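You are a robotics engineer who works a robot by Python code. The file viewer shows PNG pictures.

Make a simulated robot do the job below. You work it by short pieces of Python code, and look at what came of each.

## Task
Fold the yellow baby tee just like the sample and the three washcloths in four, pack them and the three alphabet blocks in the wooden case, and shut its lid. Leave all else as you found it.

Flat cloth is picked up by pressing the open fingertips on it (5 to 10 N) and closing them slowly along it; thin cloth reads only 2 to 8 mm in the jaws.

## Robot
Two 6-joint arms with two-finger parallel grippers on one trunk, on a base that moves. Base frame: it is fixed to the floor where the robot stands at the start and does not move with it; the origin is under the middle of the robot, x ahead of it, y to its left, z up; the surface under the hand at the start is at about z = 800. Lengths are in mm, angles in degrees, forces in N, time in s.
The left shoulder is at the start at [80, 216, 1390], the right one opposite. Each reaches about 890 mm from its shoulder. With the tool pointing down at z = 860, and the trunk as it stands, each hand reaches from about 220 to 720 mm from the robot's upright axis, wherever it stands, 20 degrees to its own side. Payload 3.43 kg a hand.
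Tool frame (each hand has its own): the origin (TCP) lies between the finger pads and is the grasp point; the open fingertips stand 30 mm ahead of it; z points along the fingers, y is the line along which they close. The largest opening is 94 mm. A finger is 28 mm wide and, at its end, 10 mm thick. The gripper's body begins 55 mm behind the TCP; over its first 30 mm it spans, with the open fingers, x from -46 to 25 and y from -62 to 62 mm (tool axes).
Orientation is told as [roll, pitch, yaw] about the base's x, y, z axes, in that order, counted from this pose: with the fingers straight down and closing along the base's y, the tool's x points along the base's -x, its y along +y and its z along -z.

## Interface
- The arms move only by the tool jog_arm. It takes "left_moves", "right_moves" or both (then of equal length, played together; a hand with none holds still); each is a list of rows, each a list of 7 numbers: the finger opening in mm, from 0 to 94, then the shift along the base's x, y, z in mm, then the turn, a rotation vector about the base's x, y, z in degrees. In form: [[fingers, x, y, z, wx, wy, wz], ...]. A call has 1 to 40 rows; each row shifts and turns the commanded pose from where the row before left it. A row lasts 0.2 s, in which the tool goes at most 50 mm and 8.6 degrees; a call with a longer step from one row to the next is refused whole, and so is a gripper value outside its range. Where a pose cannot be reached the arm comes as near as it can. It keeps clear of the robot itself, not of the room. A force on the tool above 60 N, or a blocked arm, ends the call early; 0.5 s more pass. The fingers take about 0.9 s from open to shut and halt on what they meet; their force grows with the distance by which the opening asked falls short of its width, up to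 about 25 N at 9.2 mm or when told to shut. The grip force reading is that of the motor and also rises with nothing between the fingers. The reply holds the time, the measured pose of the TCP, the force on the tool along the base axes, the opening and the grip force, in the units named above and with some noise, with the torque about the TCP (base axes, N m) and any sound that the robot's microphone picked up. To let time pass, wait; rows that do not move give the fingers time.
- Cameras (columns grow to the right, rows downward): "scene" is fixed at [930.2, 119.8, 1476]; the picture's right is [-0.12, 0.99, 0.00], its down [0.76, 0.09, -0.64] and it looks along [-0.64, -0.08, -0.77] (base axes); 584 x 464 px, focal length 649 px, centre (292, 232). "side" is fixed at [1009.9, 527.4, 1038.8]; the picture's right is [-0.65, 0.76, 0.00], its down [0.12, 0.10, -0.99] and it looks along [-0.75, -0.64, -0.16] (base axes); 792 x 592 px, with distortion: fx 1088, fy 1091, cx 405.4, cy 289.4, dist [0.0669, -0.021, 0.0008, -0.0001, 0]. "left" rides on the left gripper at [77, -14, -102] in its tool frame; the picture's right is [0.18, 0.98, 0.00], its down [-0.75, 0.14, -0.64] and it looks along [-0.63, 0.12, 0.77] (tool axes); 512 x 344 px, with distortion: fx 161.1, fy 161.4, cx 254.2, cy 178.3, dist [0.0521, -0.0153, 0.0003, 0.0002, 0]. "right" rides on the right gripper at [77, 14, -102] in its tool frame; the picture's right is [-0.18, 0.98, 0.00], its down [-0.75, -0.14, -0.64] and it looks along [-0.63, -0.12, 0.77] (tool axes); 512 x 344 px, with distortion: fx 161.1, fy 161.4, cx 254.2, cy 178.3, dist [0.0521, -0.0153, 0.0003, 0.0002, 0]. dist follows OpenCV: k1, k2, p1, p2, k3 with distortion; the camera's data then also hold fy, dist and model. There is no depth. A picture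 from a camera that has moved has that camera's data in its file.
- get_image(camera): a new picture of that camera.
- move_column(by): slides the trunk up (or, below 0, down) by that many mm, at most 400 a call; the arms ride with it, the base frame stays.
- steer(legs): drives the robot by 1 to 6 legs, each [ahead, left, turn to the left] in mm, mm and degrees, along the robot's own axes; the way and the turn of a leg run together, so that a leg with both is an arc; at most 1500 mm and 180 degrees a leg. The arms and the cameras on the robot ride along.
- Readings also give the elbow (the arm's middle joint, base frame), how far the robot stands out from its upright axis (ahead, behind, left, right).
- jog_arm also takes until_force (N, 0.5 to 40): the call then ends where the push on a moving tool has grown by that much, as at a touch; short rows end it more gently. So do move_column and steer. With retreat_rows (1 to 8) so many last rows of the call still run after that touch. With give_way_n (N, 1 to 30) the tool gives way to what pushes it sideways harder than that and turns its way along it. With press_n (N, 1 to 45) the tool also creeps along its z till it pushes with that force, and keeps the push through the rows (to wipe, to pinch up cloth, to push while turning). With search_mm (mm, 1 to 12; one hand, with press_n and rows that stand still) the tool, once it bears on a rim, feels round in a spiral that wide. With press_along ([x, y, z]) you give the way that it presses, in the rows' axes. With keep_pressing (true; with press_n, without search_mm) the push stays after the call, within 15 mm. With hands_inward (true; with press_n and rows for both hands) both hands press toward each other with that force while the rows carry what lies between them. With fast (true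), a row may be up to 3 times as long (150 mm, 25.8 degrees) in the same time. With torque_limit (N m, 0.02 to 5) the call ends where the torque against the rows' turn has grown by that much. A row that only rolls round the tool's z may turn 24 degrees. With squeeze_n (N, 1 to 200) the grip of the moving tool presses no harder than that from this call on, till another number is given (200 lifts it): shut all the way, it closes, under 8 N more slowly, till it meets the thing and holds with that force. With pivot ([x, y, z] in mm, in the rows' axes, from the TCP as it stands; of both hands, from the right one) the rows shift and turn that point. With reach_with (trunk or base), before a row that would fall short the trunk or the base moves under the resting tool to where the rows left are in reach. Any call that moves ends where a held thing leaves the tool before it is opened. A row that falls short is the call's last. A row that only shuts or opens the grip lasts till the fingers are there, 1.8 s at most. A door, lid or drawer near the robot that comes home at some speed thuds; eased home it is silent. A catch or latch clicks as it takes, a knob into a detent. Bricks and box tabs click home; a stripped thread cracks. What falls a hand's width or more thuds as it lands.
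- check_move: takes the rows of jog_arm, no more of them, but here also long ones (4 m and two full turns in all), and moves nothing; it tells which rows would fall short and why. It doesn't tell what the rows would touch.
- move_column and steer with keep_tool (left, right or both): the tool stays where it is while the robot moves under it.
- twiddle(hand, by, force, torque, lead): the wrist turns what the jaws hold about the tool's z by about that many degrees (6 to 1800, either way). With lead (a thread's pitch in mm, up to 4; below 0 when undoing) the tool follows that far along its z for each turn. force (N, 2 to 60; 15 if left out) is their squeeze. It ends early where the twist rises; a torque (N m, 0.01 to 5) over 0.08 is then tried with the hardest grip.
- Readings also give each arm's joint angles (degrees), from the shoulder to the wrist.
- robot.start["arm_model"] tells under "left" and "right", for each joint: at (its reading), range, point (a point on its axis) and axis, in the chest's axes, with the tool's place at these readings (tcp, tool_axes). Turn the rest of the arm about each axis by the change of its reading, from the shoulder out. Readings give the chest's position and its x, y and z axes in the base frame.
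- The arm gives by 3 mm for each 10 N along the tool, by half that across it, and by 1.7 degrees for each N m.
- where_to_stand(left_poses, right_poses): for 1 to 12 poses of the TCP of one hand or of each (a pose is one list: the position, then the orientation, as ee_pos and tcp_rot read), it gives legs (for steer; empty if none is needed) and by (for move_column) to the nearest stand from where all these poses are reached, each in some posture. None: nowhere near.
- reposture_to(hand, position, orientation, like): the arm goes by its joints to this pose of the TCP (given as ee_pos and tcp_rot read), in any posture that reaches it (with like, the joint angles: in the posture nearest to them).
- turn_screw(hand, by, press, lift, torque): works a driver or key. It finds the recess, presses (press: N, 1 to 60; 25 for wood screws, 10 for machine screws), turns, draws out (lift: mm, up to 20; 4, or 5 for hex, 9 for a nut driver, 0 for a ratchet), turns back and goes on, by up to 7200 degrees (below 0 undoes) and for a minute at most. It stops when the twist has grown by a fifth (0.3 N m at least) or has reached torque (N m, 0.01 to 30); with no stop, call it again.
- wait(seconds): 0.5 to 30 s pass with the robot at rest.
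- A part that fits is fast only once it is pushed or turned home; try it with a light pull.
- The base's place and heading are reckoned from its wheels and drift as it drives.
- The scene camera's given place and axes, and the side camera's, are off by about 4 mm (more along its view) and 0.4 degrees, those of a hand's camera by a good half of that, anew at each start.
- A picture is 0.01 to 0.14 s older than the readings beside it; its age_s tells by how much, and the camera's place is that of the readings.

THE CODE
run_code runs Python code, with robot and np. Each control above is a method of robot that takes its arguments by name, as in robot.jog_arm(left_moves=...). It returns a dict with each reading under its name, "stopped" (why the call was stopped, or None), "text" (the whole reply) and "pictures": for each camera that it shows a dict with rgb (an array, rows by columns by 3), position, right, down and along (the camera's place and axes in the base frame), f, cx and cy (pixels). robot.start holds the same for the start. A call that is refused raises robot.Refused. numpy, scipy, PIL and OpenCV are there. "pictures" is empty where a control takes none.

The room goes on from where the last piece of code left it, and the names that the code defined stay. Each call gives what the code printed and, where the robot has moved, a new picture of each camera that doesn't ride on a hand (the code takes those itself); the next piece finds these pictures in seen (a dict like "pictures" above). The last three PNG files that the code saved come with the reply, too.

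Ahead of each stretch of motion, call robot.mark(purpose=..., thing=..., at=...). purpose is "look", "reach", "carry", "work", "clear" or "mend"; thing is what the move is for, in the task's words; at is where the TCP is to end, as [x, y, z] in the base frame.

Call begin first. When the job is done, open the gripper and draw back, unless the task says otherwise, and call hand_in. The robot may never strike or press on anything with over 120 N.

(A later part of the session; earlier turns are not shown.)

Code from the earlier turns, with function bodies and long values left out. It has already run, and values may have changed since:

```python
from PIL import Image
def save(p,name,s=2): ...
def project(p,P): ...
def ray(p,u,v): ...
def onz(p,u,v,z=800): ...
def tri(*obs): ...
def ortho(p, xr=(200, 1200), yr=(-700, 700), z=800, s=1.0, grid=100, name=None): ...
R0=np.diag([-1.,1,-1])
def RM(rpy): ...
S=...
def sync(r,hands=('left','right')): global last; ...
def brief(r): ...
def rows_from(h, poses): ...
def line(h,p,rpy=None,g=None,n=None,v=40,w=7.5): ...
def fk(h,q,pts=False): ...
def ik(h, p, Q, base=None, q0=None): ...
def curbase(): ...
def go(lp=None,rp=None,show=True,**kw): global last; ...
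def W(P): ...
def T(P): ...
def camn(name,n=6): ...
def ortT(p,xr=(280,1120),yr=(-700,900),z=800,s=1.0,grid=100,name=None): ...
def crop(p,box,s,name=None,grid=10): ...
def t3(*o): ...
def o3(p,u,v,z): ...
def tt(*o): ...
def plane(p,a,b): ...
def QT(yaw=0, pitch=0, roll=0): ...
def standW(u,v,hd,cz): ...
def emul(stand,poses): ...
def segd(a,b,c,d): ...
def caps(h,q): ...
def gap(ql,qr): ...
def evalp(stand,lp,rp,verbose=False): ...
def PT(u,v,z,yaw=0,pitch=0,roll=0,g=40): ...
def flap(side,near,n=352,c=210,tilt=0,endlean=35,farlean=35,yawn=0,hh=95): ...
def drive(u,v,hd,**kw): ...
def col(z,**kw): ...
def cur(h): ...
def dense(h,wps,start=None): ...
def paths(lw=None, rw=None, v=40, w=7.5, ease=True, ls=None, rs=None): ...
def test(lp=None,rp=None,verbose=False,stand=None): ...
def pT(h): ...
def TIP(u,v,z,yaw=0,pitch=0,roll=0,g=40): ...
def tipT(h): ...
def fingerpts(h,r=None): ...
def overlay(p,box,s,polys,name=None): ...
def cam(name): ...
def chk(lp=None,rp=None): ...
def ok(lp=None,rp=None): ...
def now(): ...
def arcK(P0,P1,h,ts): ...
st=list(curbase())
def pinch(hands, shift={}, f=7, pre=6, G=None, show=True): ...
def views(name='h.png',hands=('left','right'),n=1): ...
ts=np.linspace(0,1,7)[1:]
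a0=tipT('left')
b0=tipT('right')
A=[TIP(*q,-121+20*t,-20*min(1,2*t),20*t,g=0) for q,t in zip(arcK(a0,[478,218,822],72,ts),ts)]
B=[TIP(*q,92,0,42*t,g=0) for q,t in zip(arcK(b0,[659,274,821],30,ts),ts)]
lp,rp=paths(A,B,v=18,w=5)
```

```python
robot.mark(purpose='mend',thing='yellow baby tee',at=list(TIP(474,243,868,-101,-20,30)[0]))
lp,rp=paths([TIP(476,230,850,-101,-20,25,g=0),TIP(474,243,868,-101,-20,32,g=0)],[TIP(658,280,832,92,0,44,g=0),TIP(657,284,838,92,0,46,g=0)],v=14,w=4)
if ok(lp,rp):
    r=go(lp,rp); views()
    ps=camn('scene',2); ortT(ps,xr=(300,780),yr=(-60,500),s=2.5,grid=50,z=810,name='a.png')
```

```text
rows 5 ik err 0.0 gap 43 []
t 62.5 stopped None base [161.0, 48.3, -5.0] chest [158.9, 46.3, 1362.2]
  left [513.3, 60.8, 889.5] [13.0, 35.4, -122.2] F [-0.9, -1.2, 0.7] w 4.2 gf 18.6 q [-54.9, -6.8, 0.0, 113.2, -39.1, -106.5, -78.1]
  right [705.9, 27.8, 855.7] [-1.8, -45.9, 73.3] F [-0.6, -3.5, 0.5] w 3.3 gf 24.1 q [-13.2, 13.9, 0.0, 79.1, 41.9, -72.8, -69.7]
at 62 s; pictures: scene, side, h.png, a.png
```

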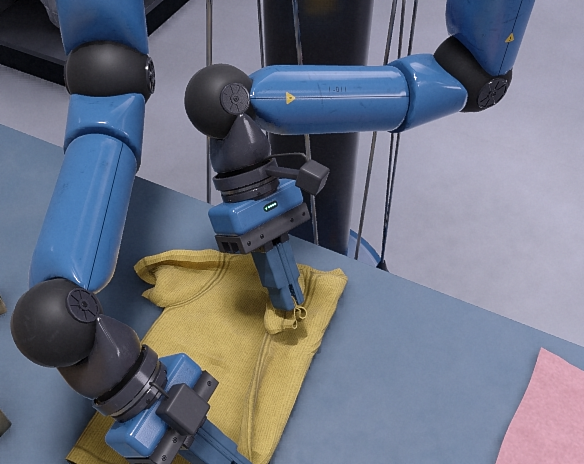

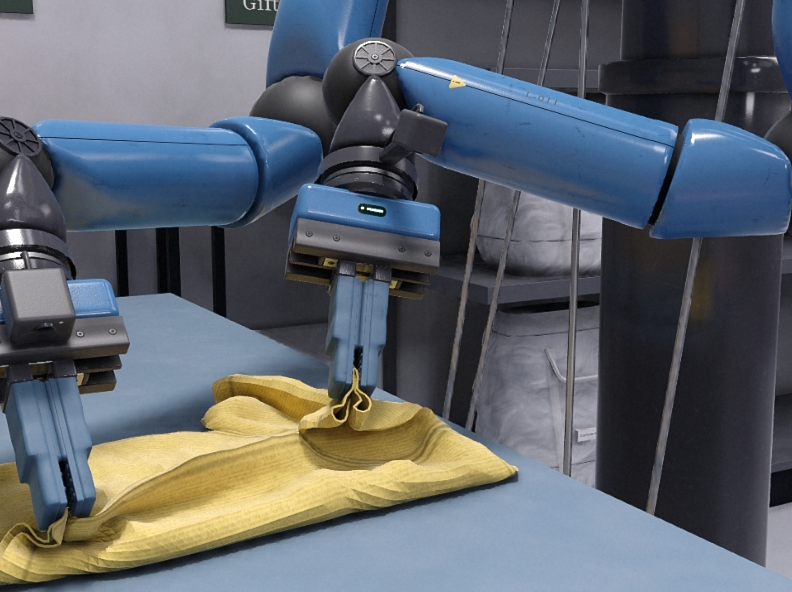

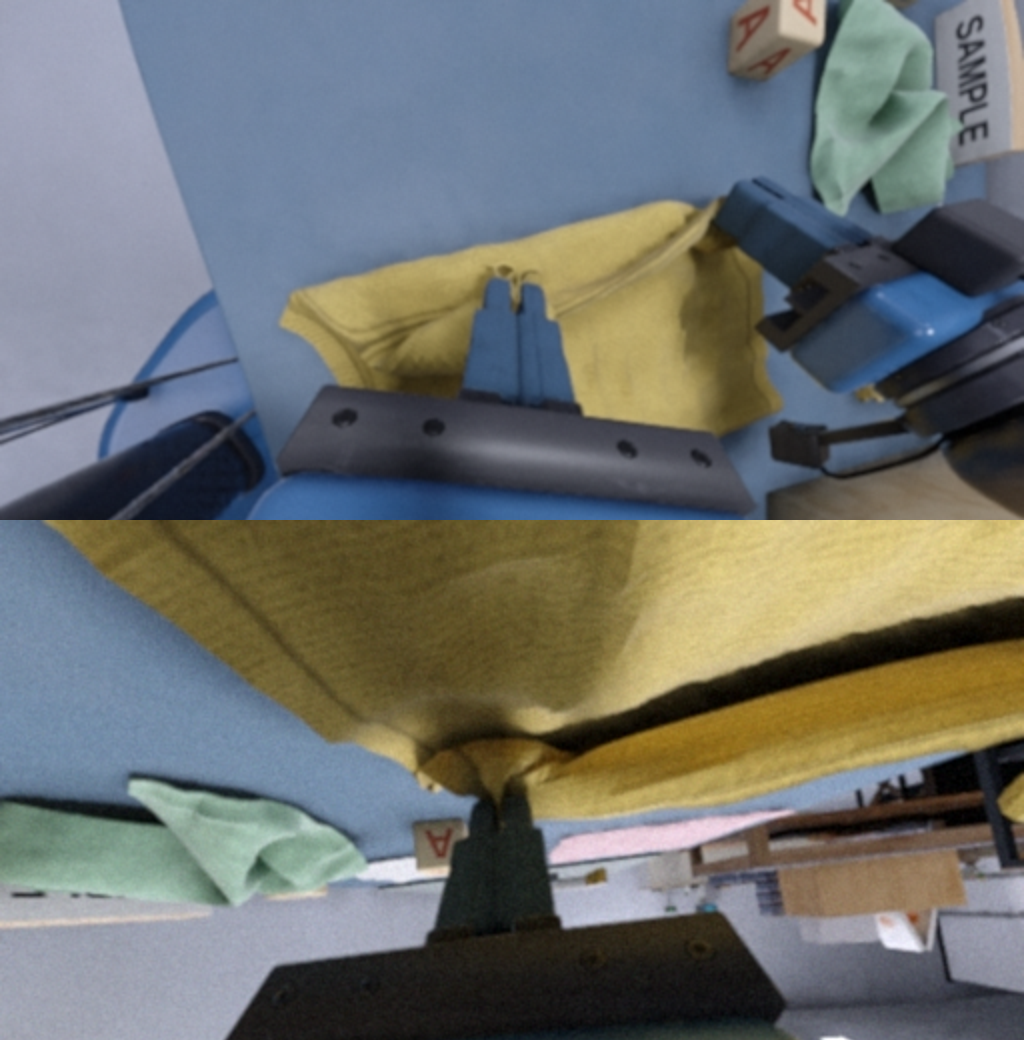

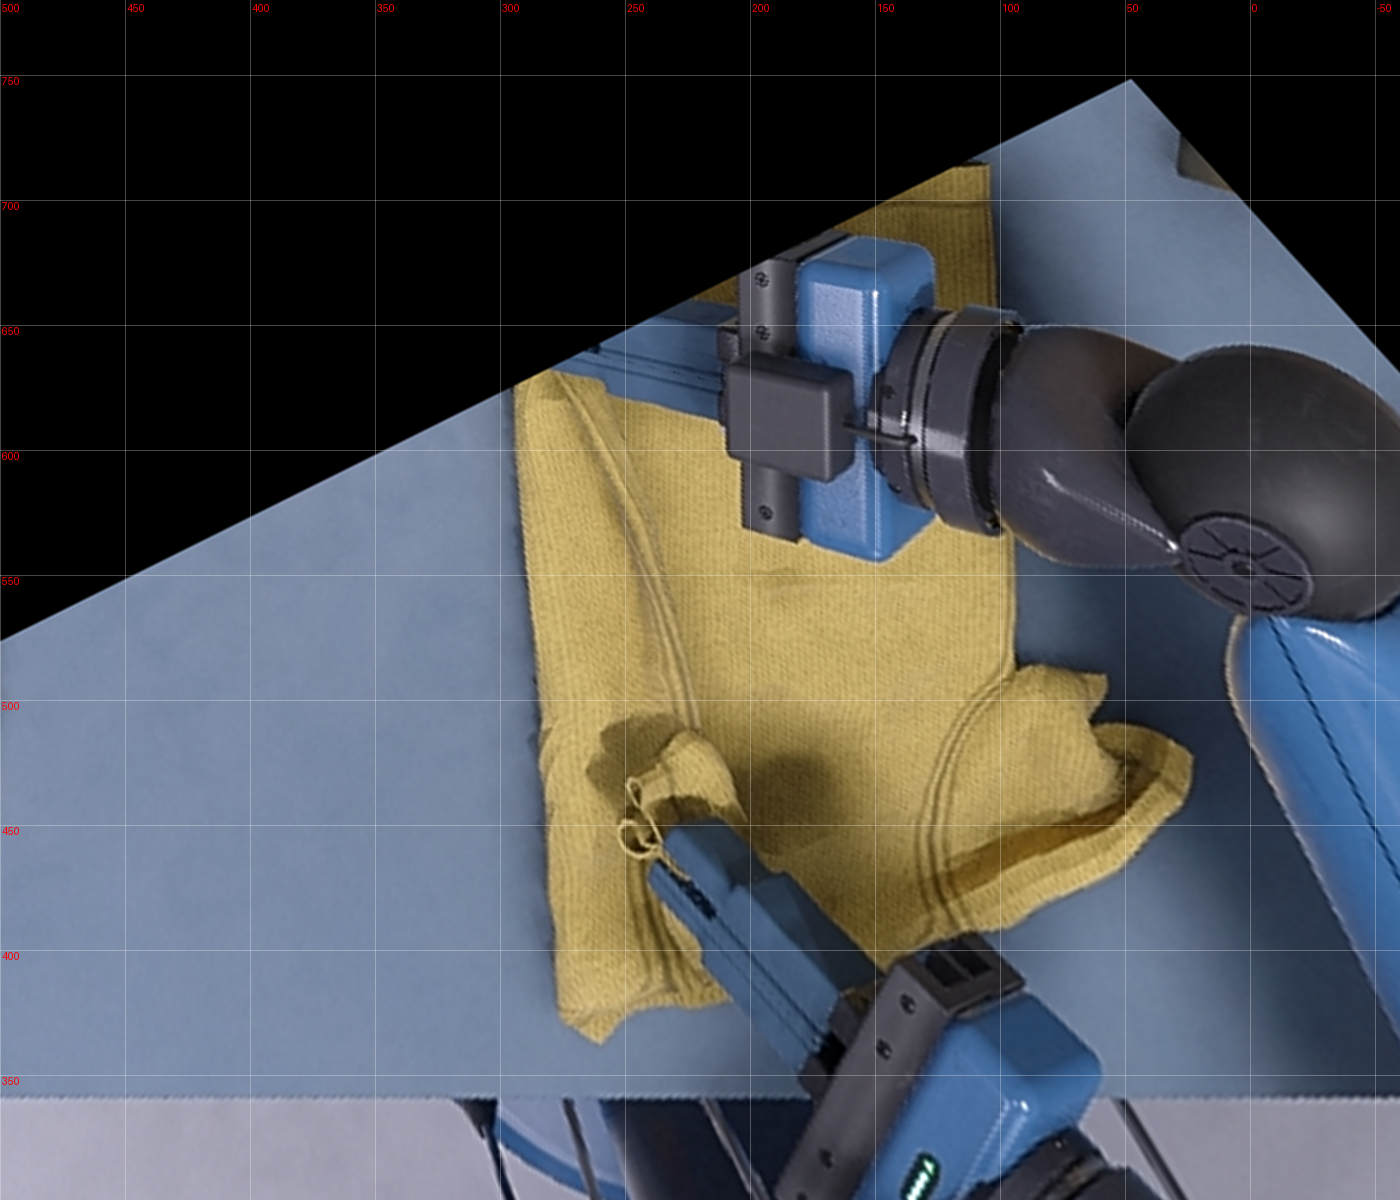

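```python
robot.mark(purpose='work',thing='yellow baby tee',at=list(TIP(474,243,880,-101,-20,34)[0]))
a=TIP(474,243,880,-101,-20,34,g=0)
lp=[TIP(474,243,875,-101,-20,33,g=0),a,(a[0],a[1],30),(a[0],a[1],30)]
r=go(lp,None)
views(); ps=camn('scene',2); ortT(ps,xr=(300,780),yr=(-60,500),s=2.5,grid=50,z=810,name='a.png')
```

```text
t 63.7 stopped None base [161.0, 48.3, -5.0] chest [158.9, 46.2, 1362.2]
  left [513.5, 60.1, 900.4] [12.3, 36.9, -122.7] F [0.2, 0.9, 0.5] w 30.0 gf 0.0 q [-55.5, -5.9, 0.0, 113.9, -40.7, -108.7, -79.8]
  right [705.9, 27.7, 855.7] [-1.8, -45.9, 73.3] F [-0.8, -3.5, 0.5] w 3.3 gf 23.9 q [-13.2, 13.9, 0.0, 79.0, 41.9, -72.8, -69.7]
at 64 s; pictures: scene, side, h.png, a.png
```

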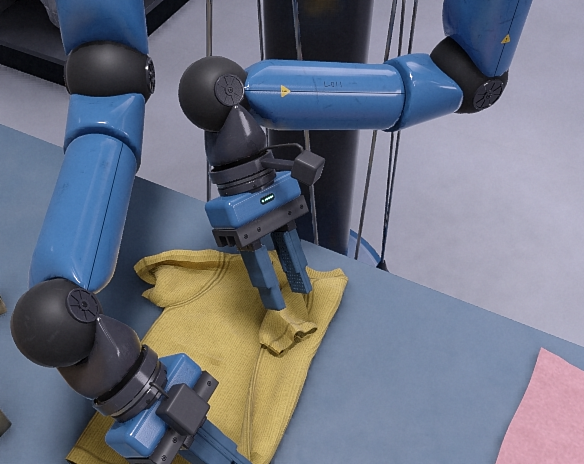

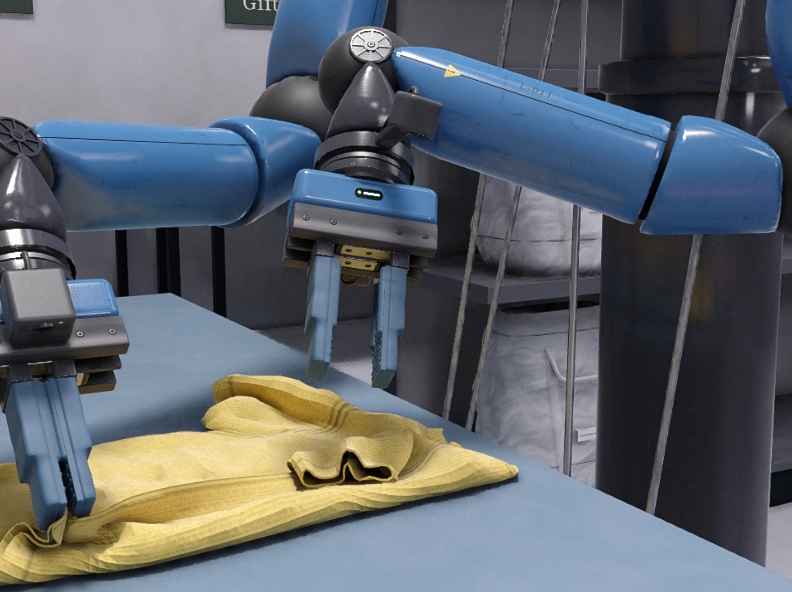

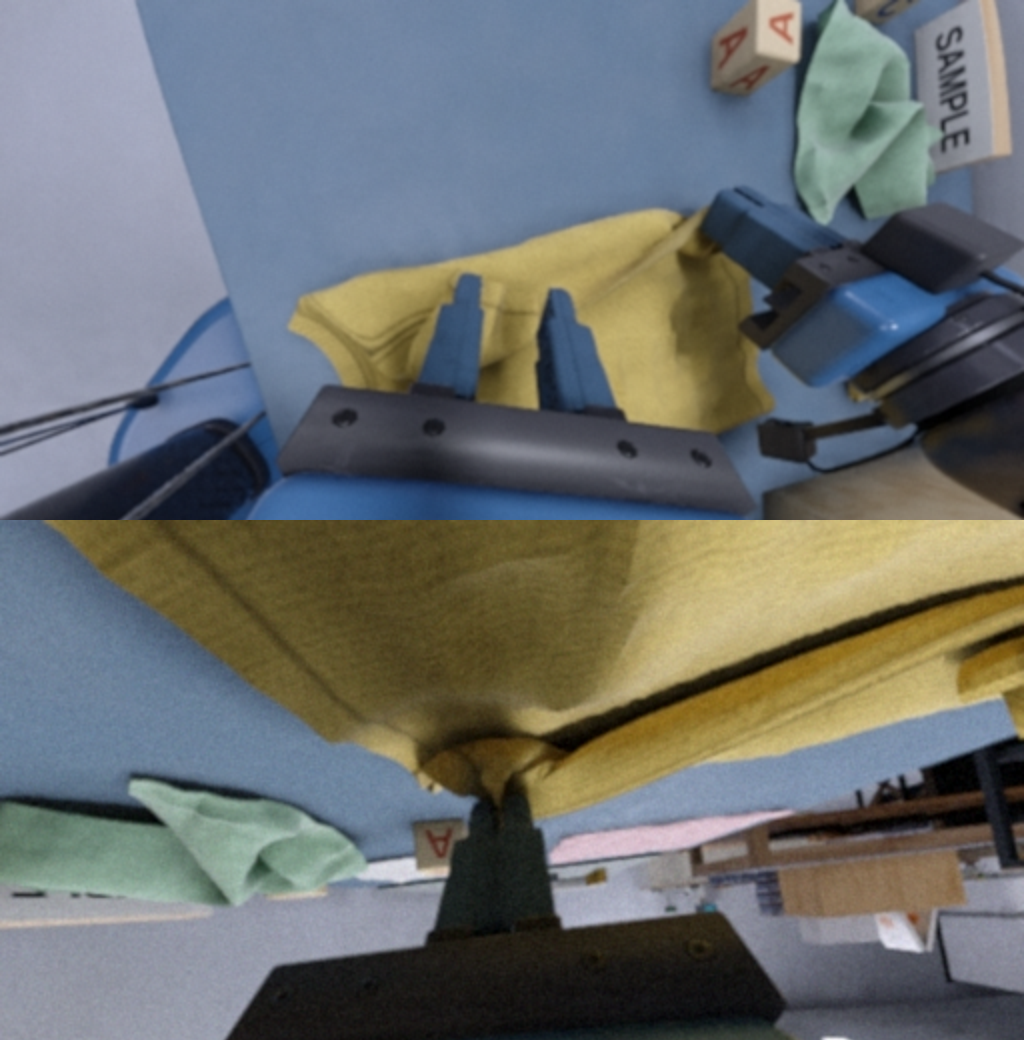

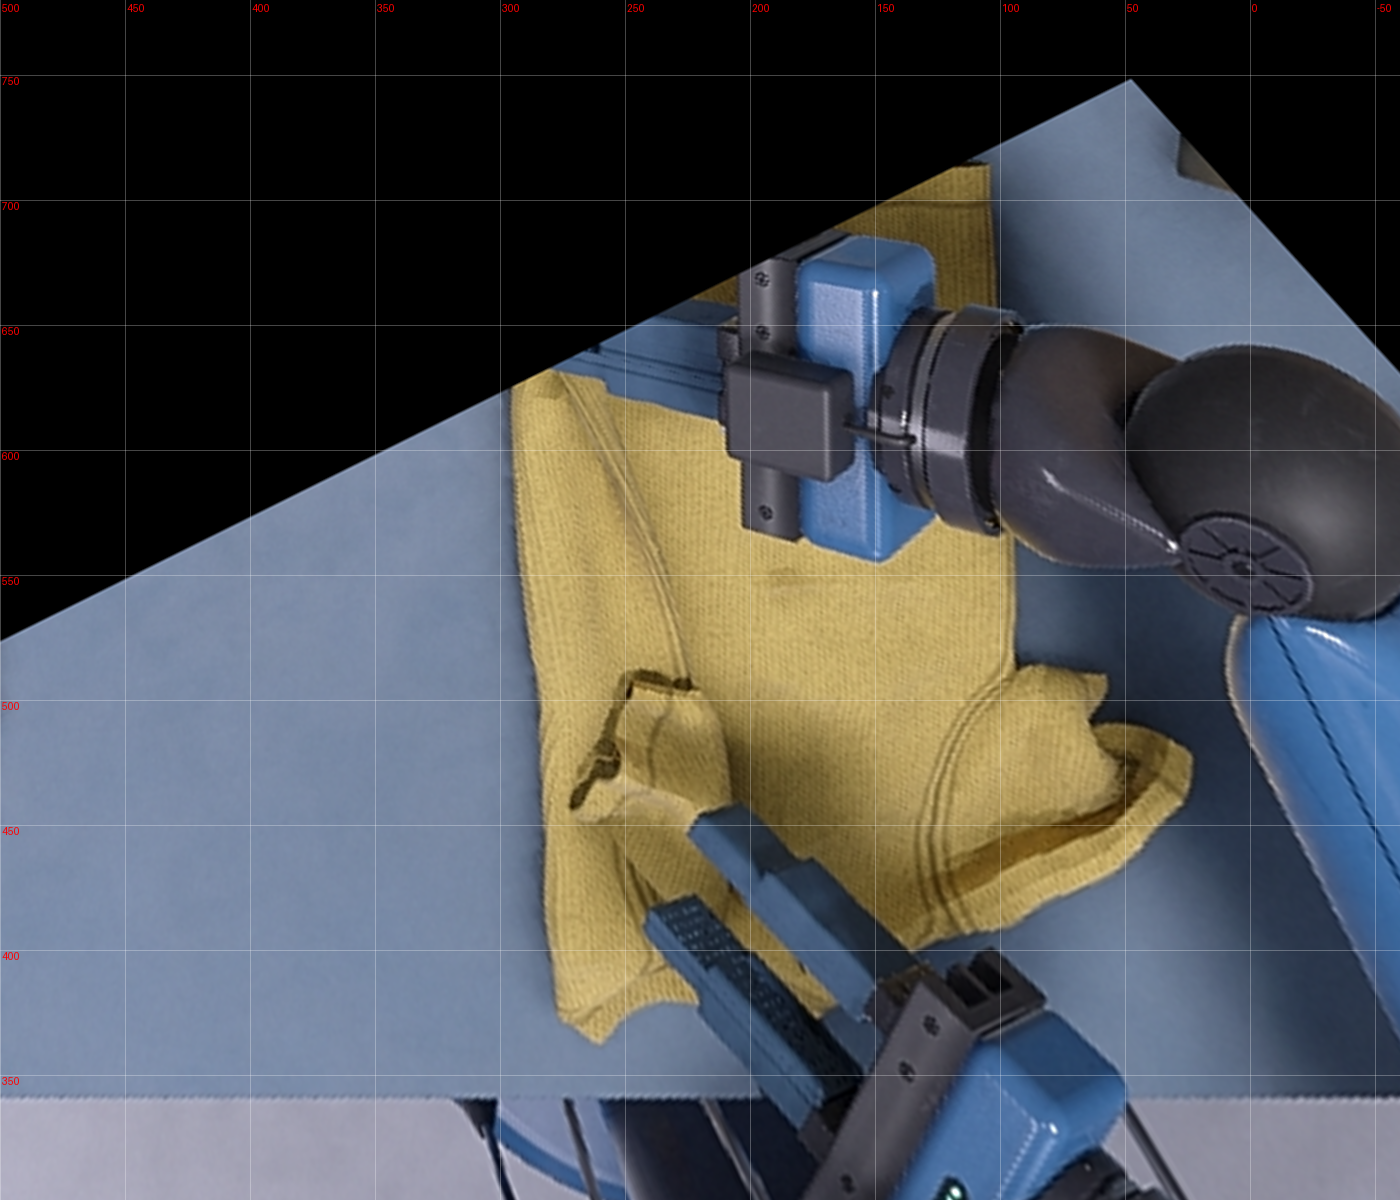

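```python
def FING(u,v,z,yaw=0,pitch=0,roll=0,g=94,s=1,x=0,yo=0):
    # pose that puts a point of one fingertip (side s, yo from its inner face, x along its width) at u,v,z
    Q=QT(yaw,pitch,roll); M=Q.as_matrix()@R0
    return (W([u,v,z])-M@np.array([x,s*(g/2+yo),30]),Q,g)
robot.mark(purpose='mend',thing='yellow baby tee',at=list(FING(480,140,852,0,0,-12)[0]))
w1=[TIP(470,262,890,-60,-12,5,g=70),FING(474,302,850,-12,-2,-30),FING(474,296,813,0,0,-35)]
lp,_=paths(w1,None,v=30)
w2=[FING(474,270,812,0,0,-35),FING(474,254,816,0,0,-35),FING(475,243,836,0,0,-33),FING(477,226,855,0,0,-28),FING(479,198,864,0,0,-22),FING(481,165,858,0,0,-16),FING(482,138,850,0,0,-12)]
lp2,_=paths(w2,None,v=14,ls=lp[-1])
if ok(lp+lp2):
    r=go(lp+lp2)
    views(); ps=camn('scene',2); ortT(ps,xr=(300,780),yr=(-60,500),s=2.5,grid=50,z=810,name='a.png')
```

```text
rows 35 ik err 0.0 gap -31 []
left hand would fall short: row 34, 35 (row 34: the arm would meet the other arm; short by 3.0 mm and 0.0 degrees; the last pose is in reach with the trunk moved by 50.0 mm; with reach_with the robot looks for a place from which the rows are in reach)
at 64 s; pictures: scene, side
```

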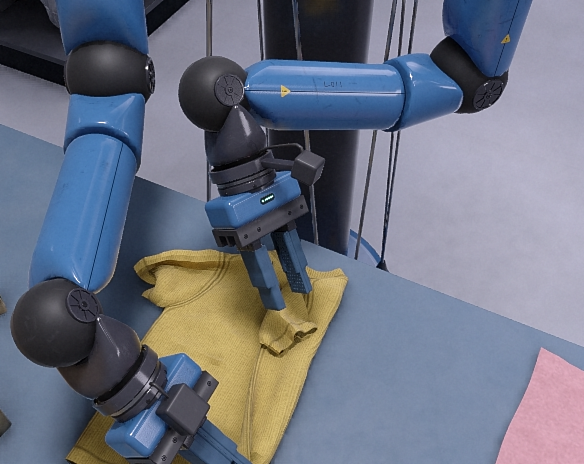

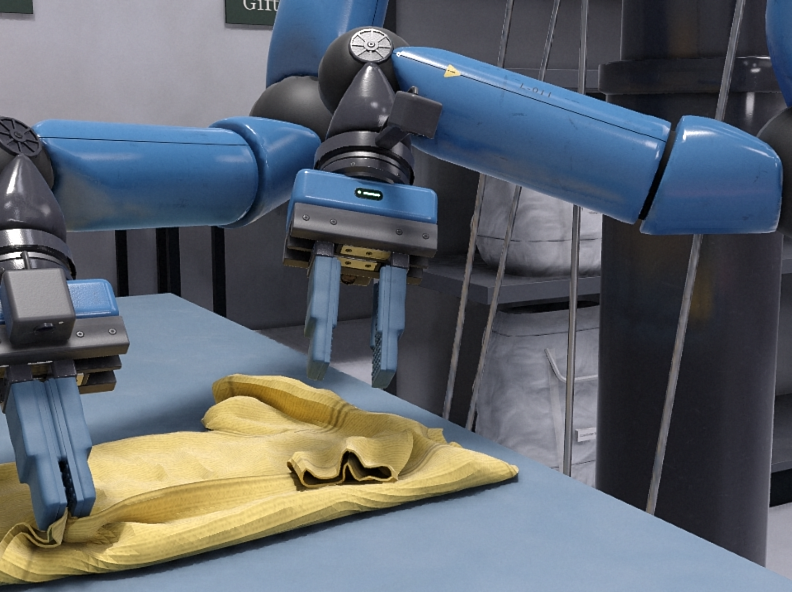

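```python
w2=[FING(474,270,812,0,0,-35),FING(474,254,816,0,0,-35),FING(475,243,836,0,-2,-35),FING(477,226,855,0,-6,-35),FING(479,198,863,0,-10,-33),FING(480,170,856,0,-14,-30),FING(481,150,846,0,-16,-28)]
lp2,_=paths(w2,None,v=14,ls=lp[-1])
if ok(lp+lp2):
    r=go(lp+lp2)
    views(); ps=camn('scene',2); ortT(ps,xr=(300,780),yr=(-60,500),s=2.5,grid=50,z=810,name='a.png')
```

```text
rows 33 ik err 0.0 gap 18 []
t 70.8 stopped None base [161.0, 48.3, -5.0] chest [158.9, 46.3, 1362.2]
  left [485.9, -42.8, 890.9] [-28.9, -14.3, -11.8] F [0.1, 0.2, 2.0] w 92.1 gf 0.1 q [-38.0, -10.8, 0.0, 119.3, 17.7, -81.8, 29.1]
  right [705.9, 27.8, 855.7] [-1.8, -45.9, 73.3] F [-1.1, -2.9, 0.3] w 3.3 gf 23.8 q [-13.2, 13.9, 0.0, 79.0, 41.9, -72.8, -69.8]
at 71 s; pictures: scene, side, h.png, a.png
```

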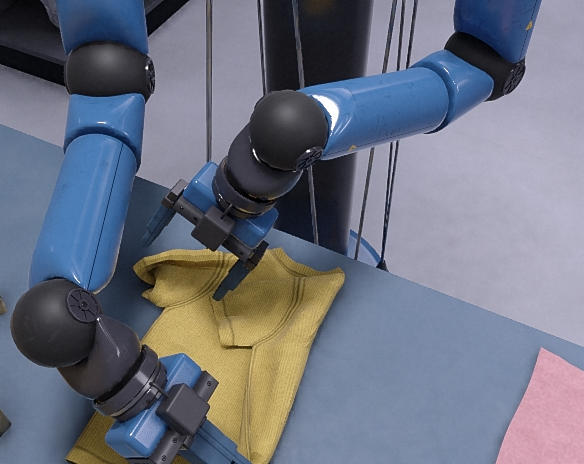

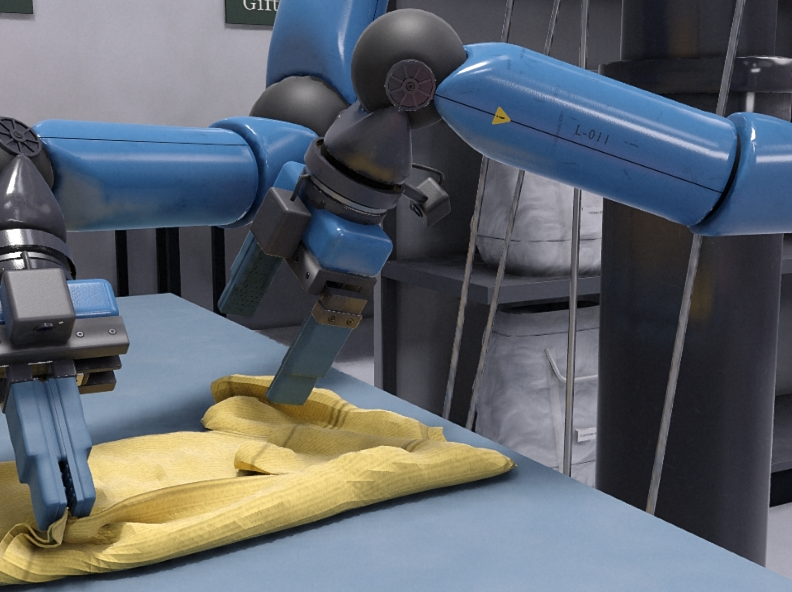

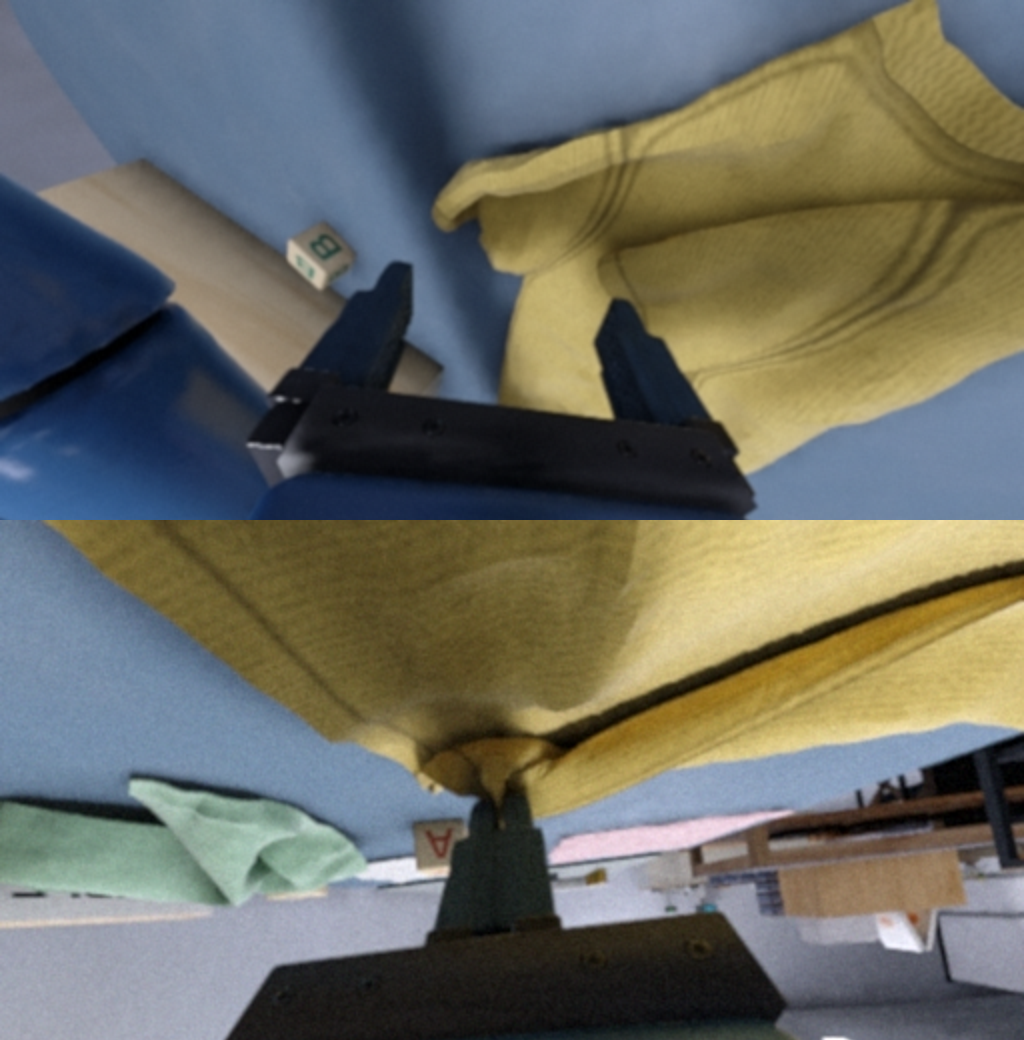

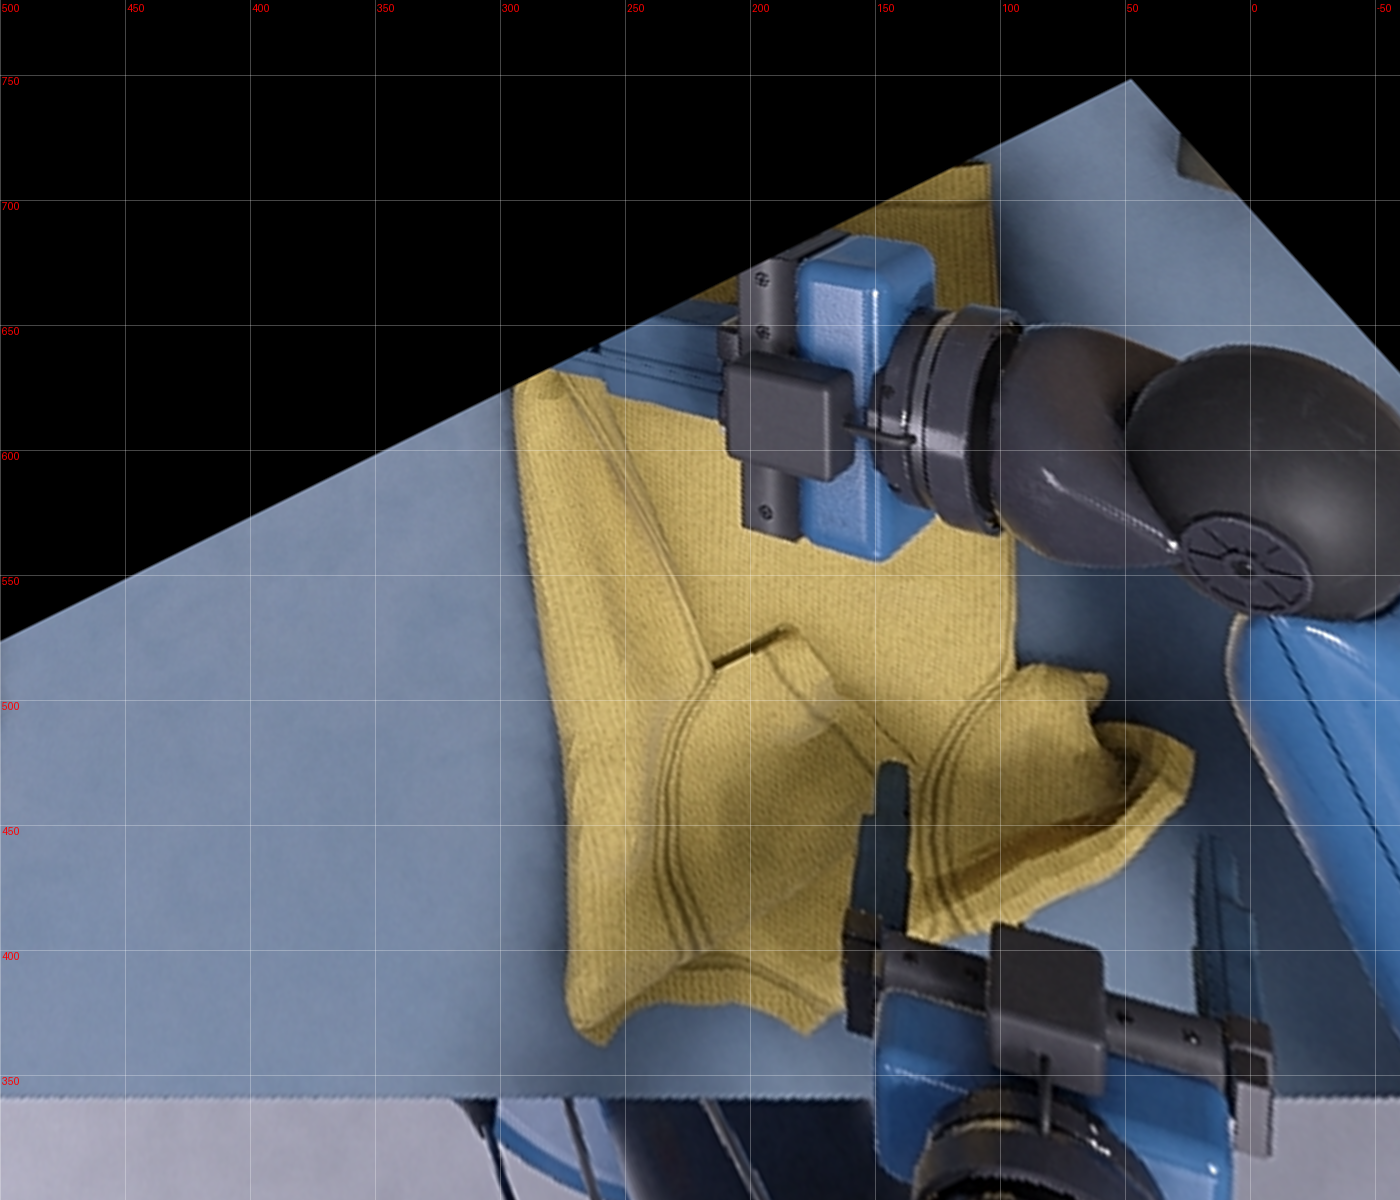

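```python
robot.mark(purpose='mend',thing='yellow baby tee',at=list(TIP(442,244,808)[0]))
lp,_=paths([TIP(450,190,845,0,-8,-8,g=40),TIP(444,210,822,0,0,0,g=22),TIP(444,211,808,0,0,0,g=22)],None,v=28)
lp2,_=paths([TIP(441,245,808,g=22)],None,v=9,ls=lp[-1])
lp3,_=paths([TIP(440,247,830,g=22),TIP(430,300,880,0,-5,-5,g=30)],None,v=28,ls=lp2[-1])
if ok(lp+lp2+lp3):
    r=go(lp+lp2+lp3)
    views(); ps=camn('scene',2); ortT(ps,xr=(300,780),yr=(-60,500),s=2.5,grid=50,z=810,name='a.png')
```

```text
rows 16 ik err 0.0 gap 32 []
t 74.3 stopped None base [161.0, 48.3, -5.0] chest [158.8, 46.4, 1362.2]
  left [503.2, 143.6, 907.2] [-4.9, -4.9, -19.3] F [0.3, -0.1, 0.6] w 29.7 gf 0.1 q [-15.8, -13.4, 0.0, 130.2, 5.1, -111.6, 3.2]
  right [705.9, 27.8, 855.7] [-1.8, -45.9, 73.3] F [-0.6, -3.5, 0.1] w 3.3 gf 23.9 q [-13.2, 13.9, 0.0, 79.0, 41.9, -72.8, -69.8]
at 74 s; pictures: scene, side, h.png, a.png
```

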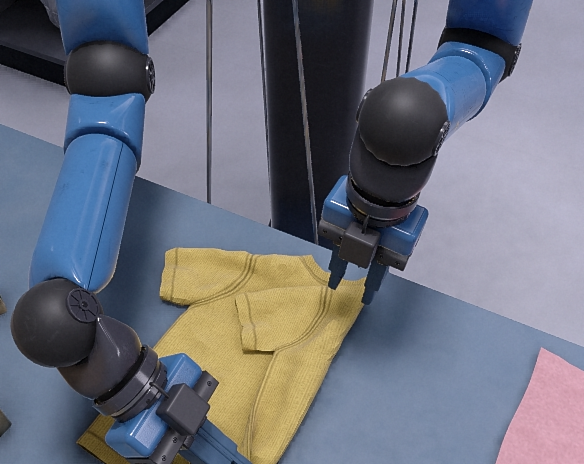

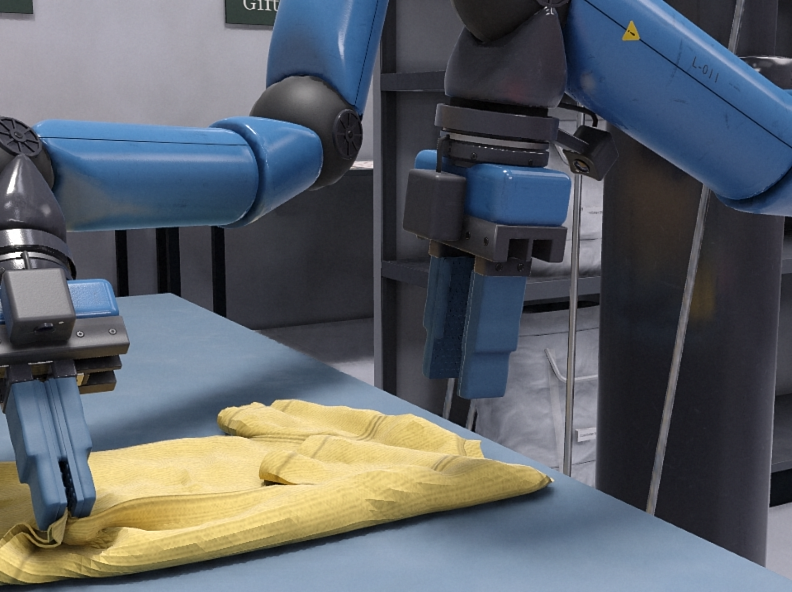

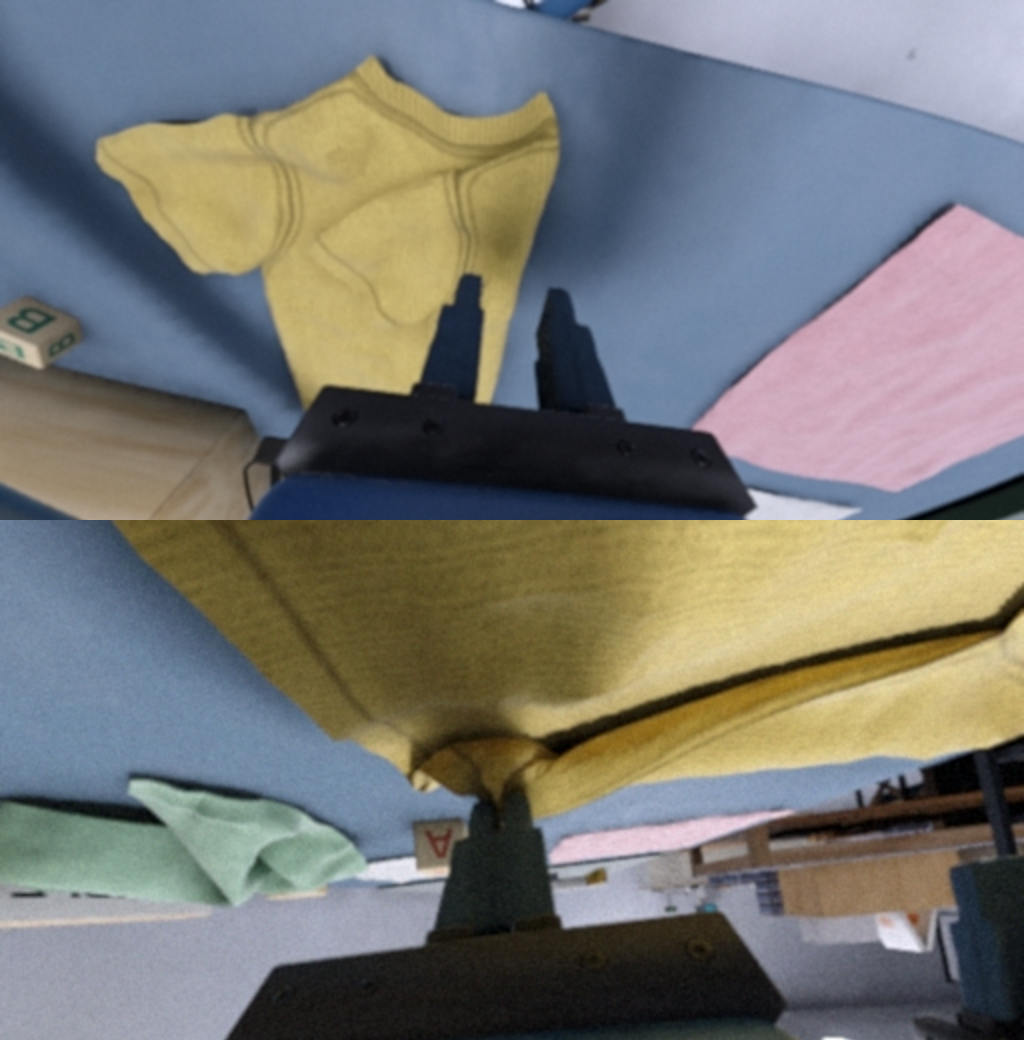

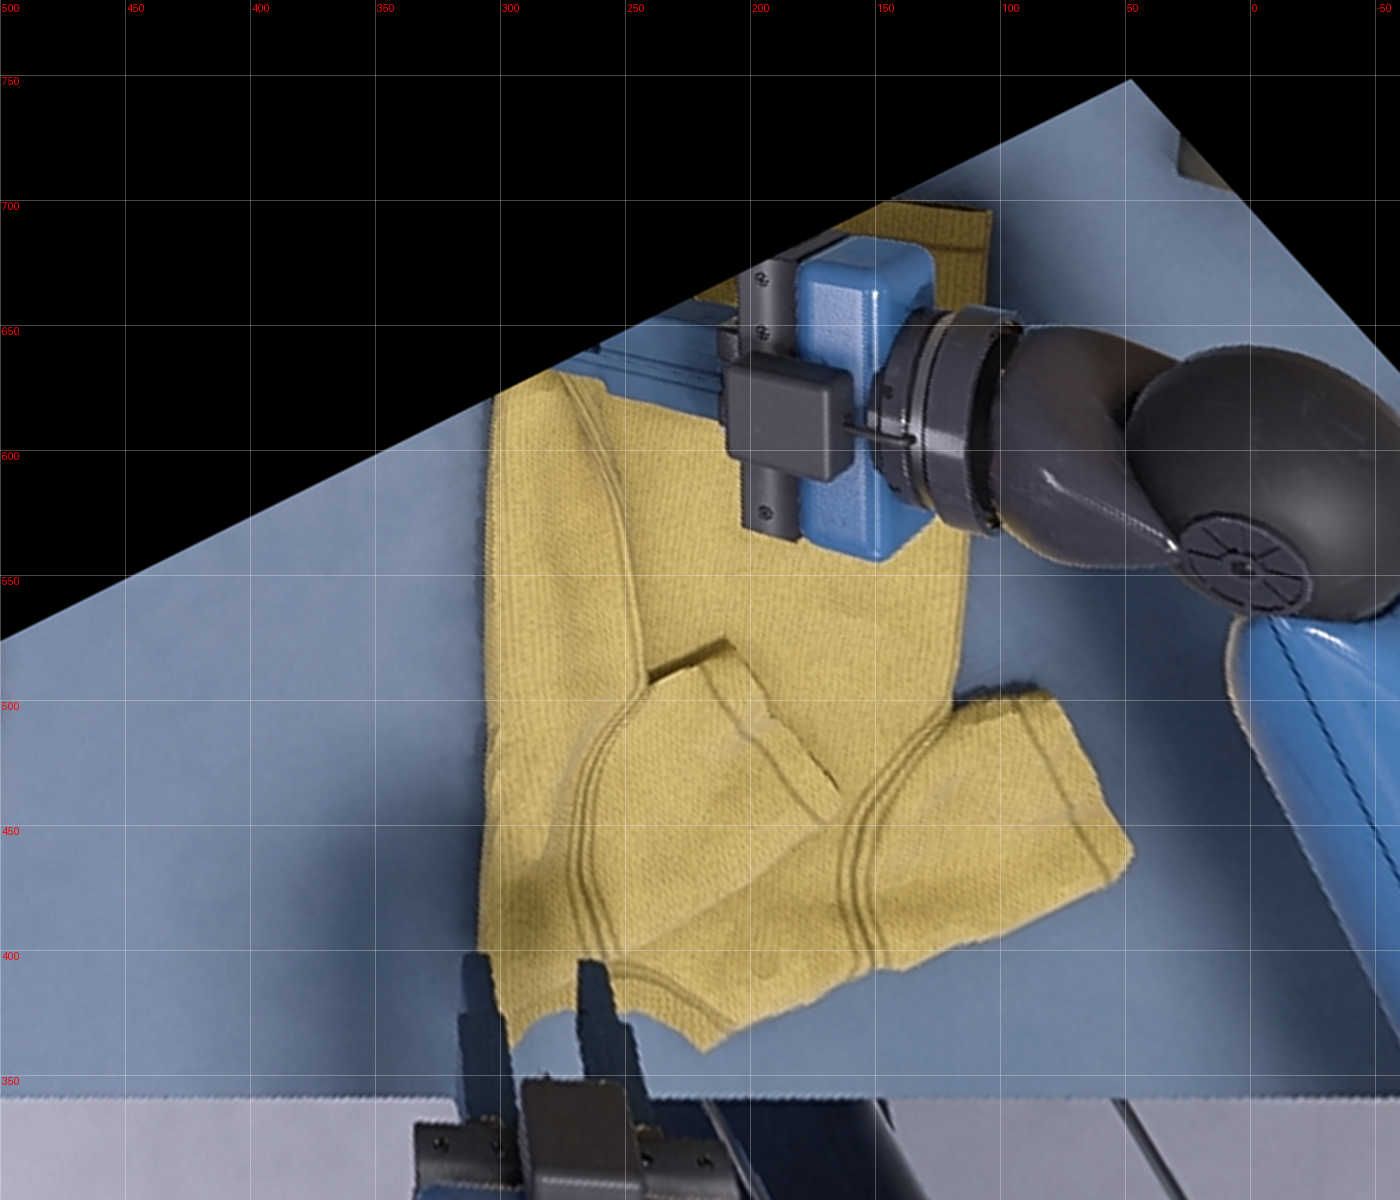

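```python
now()
pl=camn('left',4);pd=camn('side',3);ps=camn('scene',3)
crop(pd,(200,390,420,520),7,'a.png',10); crop(ps,(200,250,380,390),8,'b.png',10); crop(pl,(120,50,290,190),8,'c.png',10)
```

```text
UTC 05 07:51
at 74 s; pictures: a.png, b.png, c.png
```

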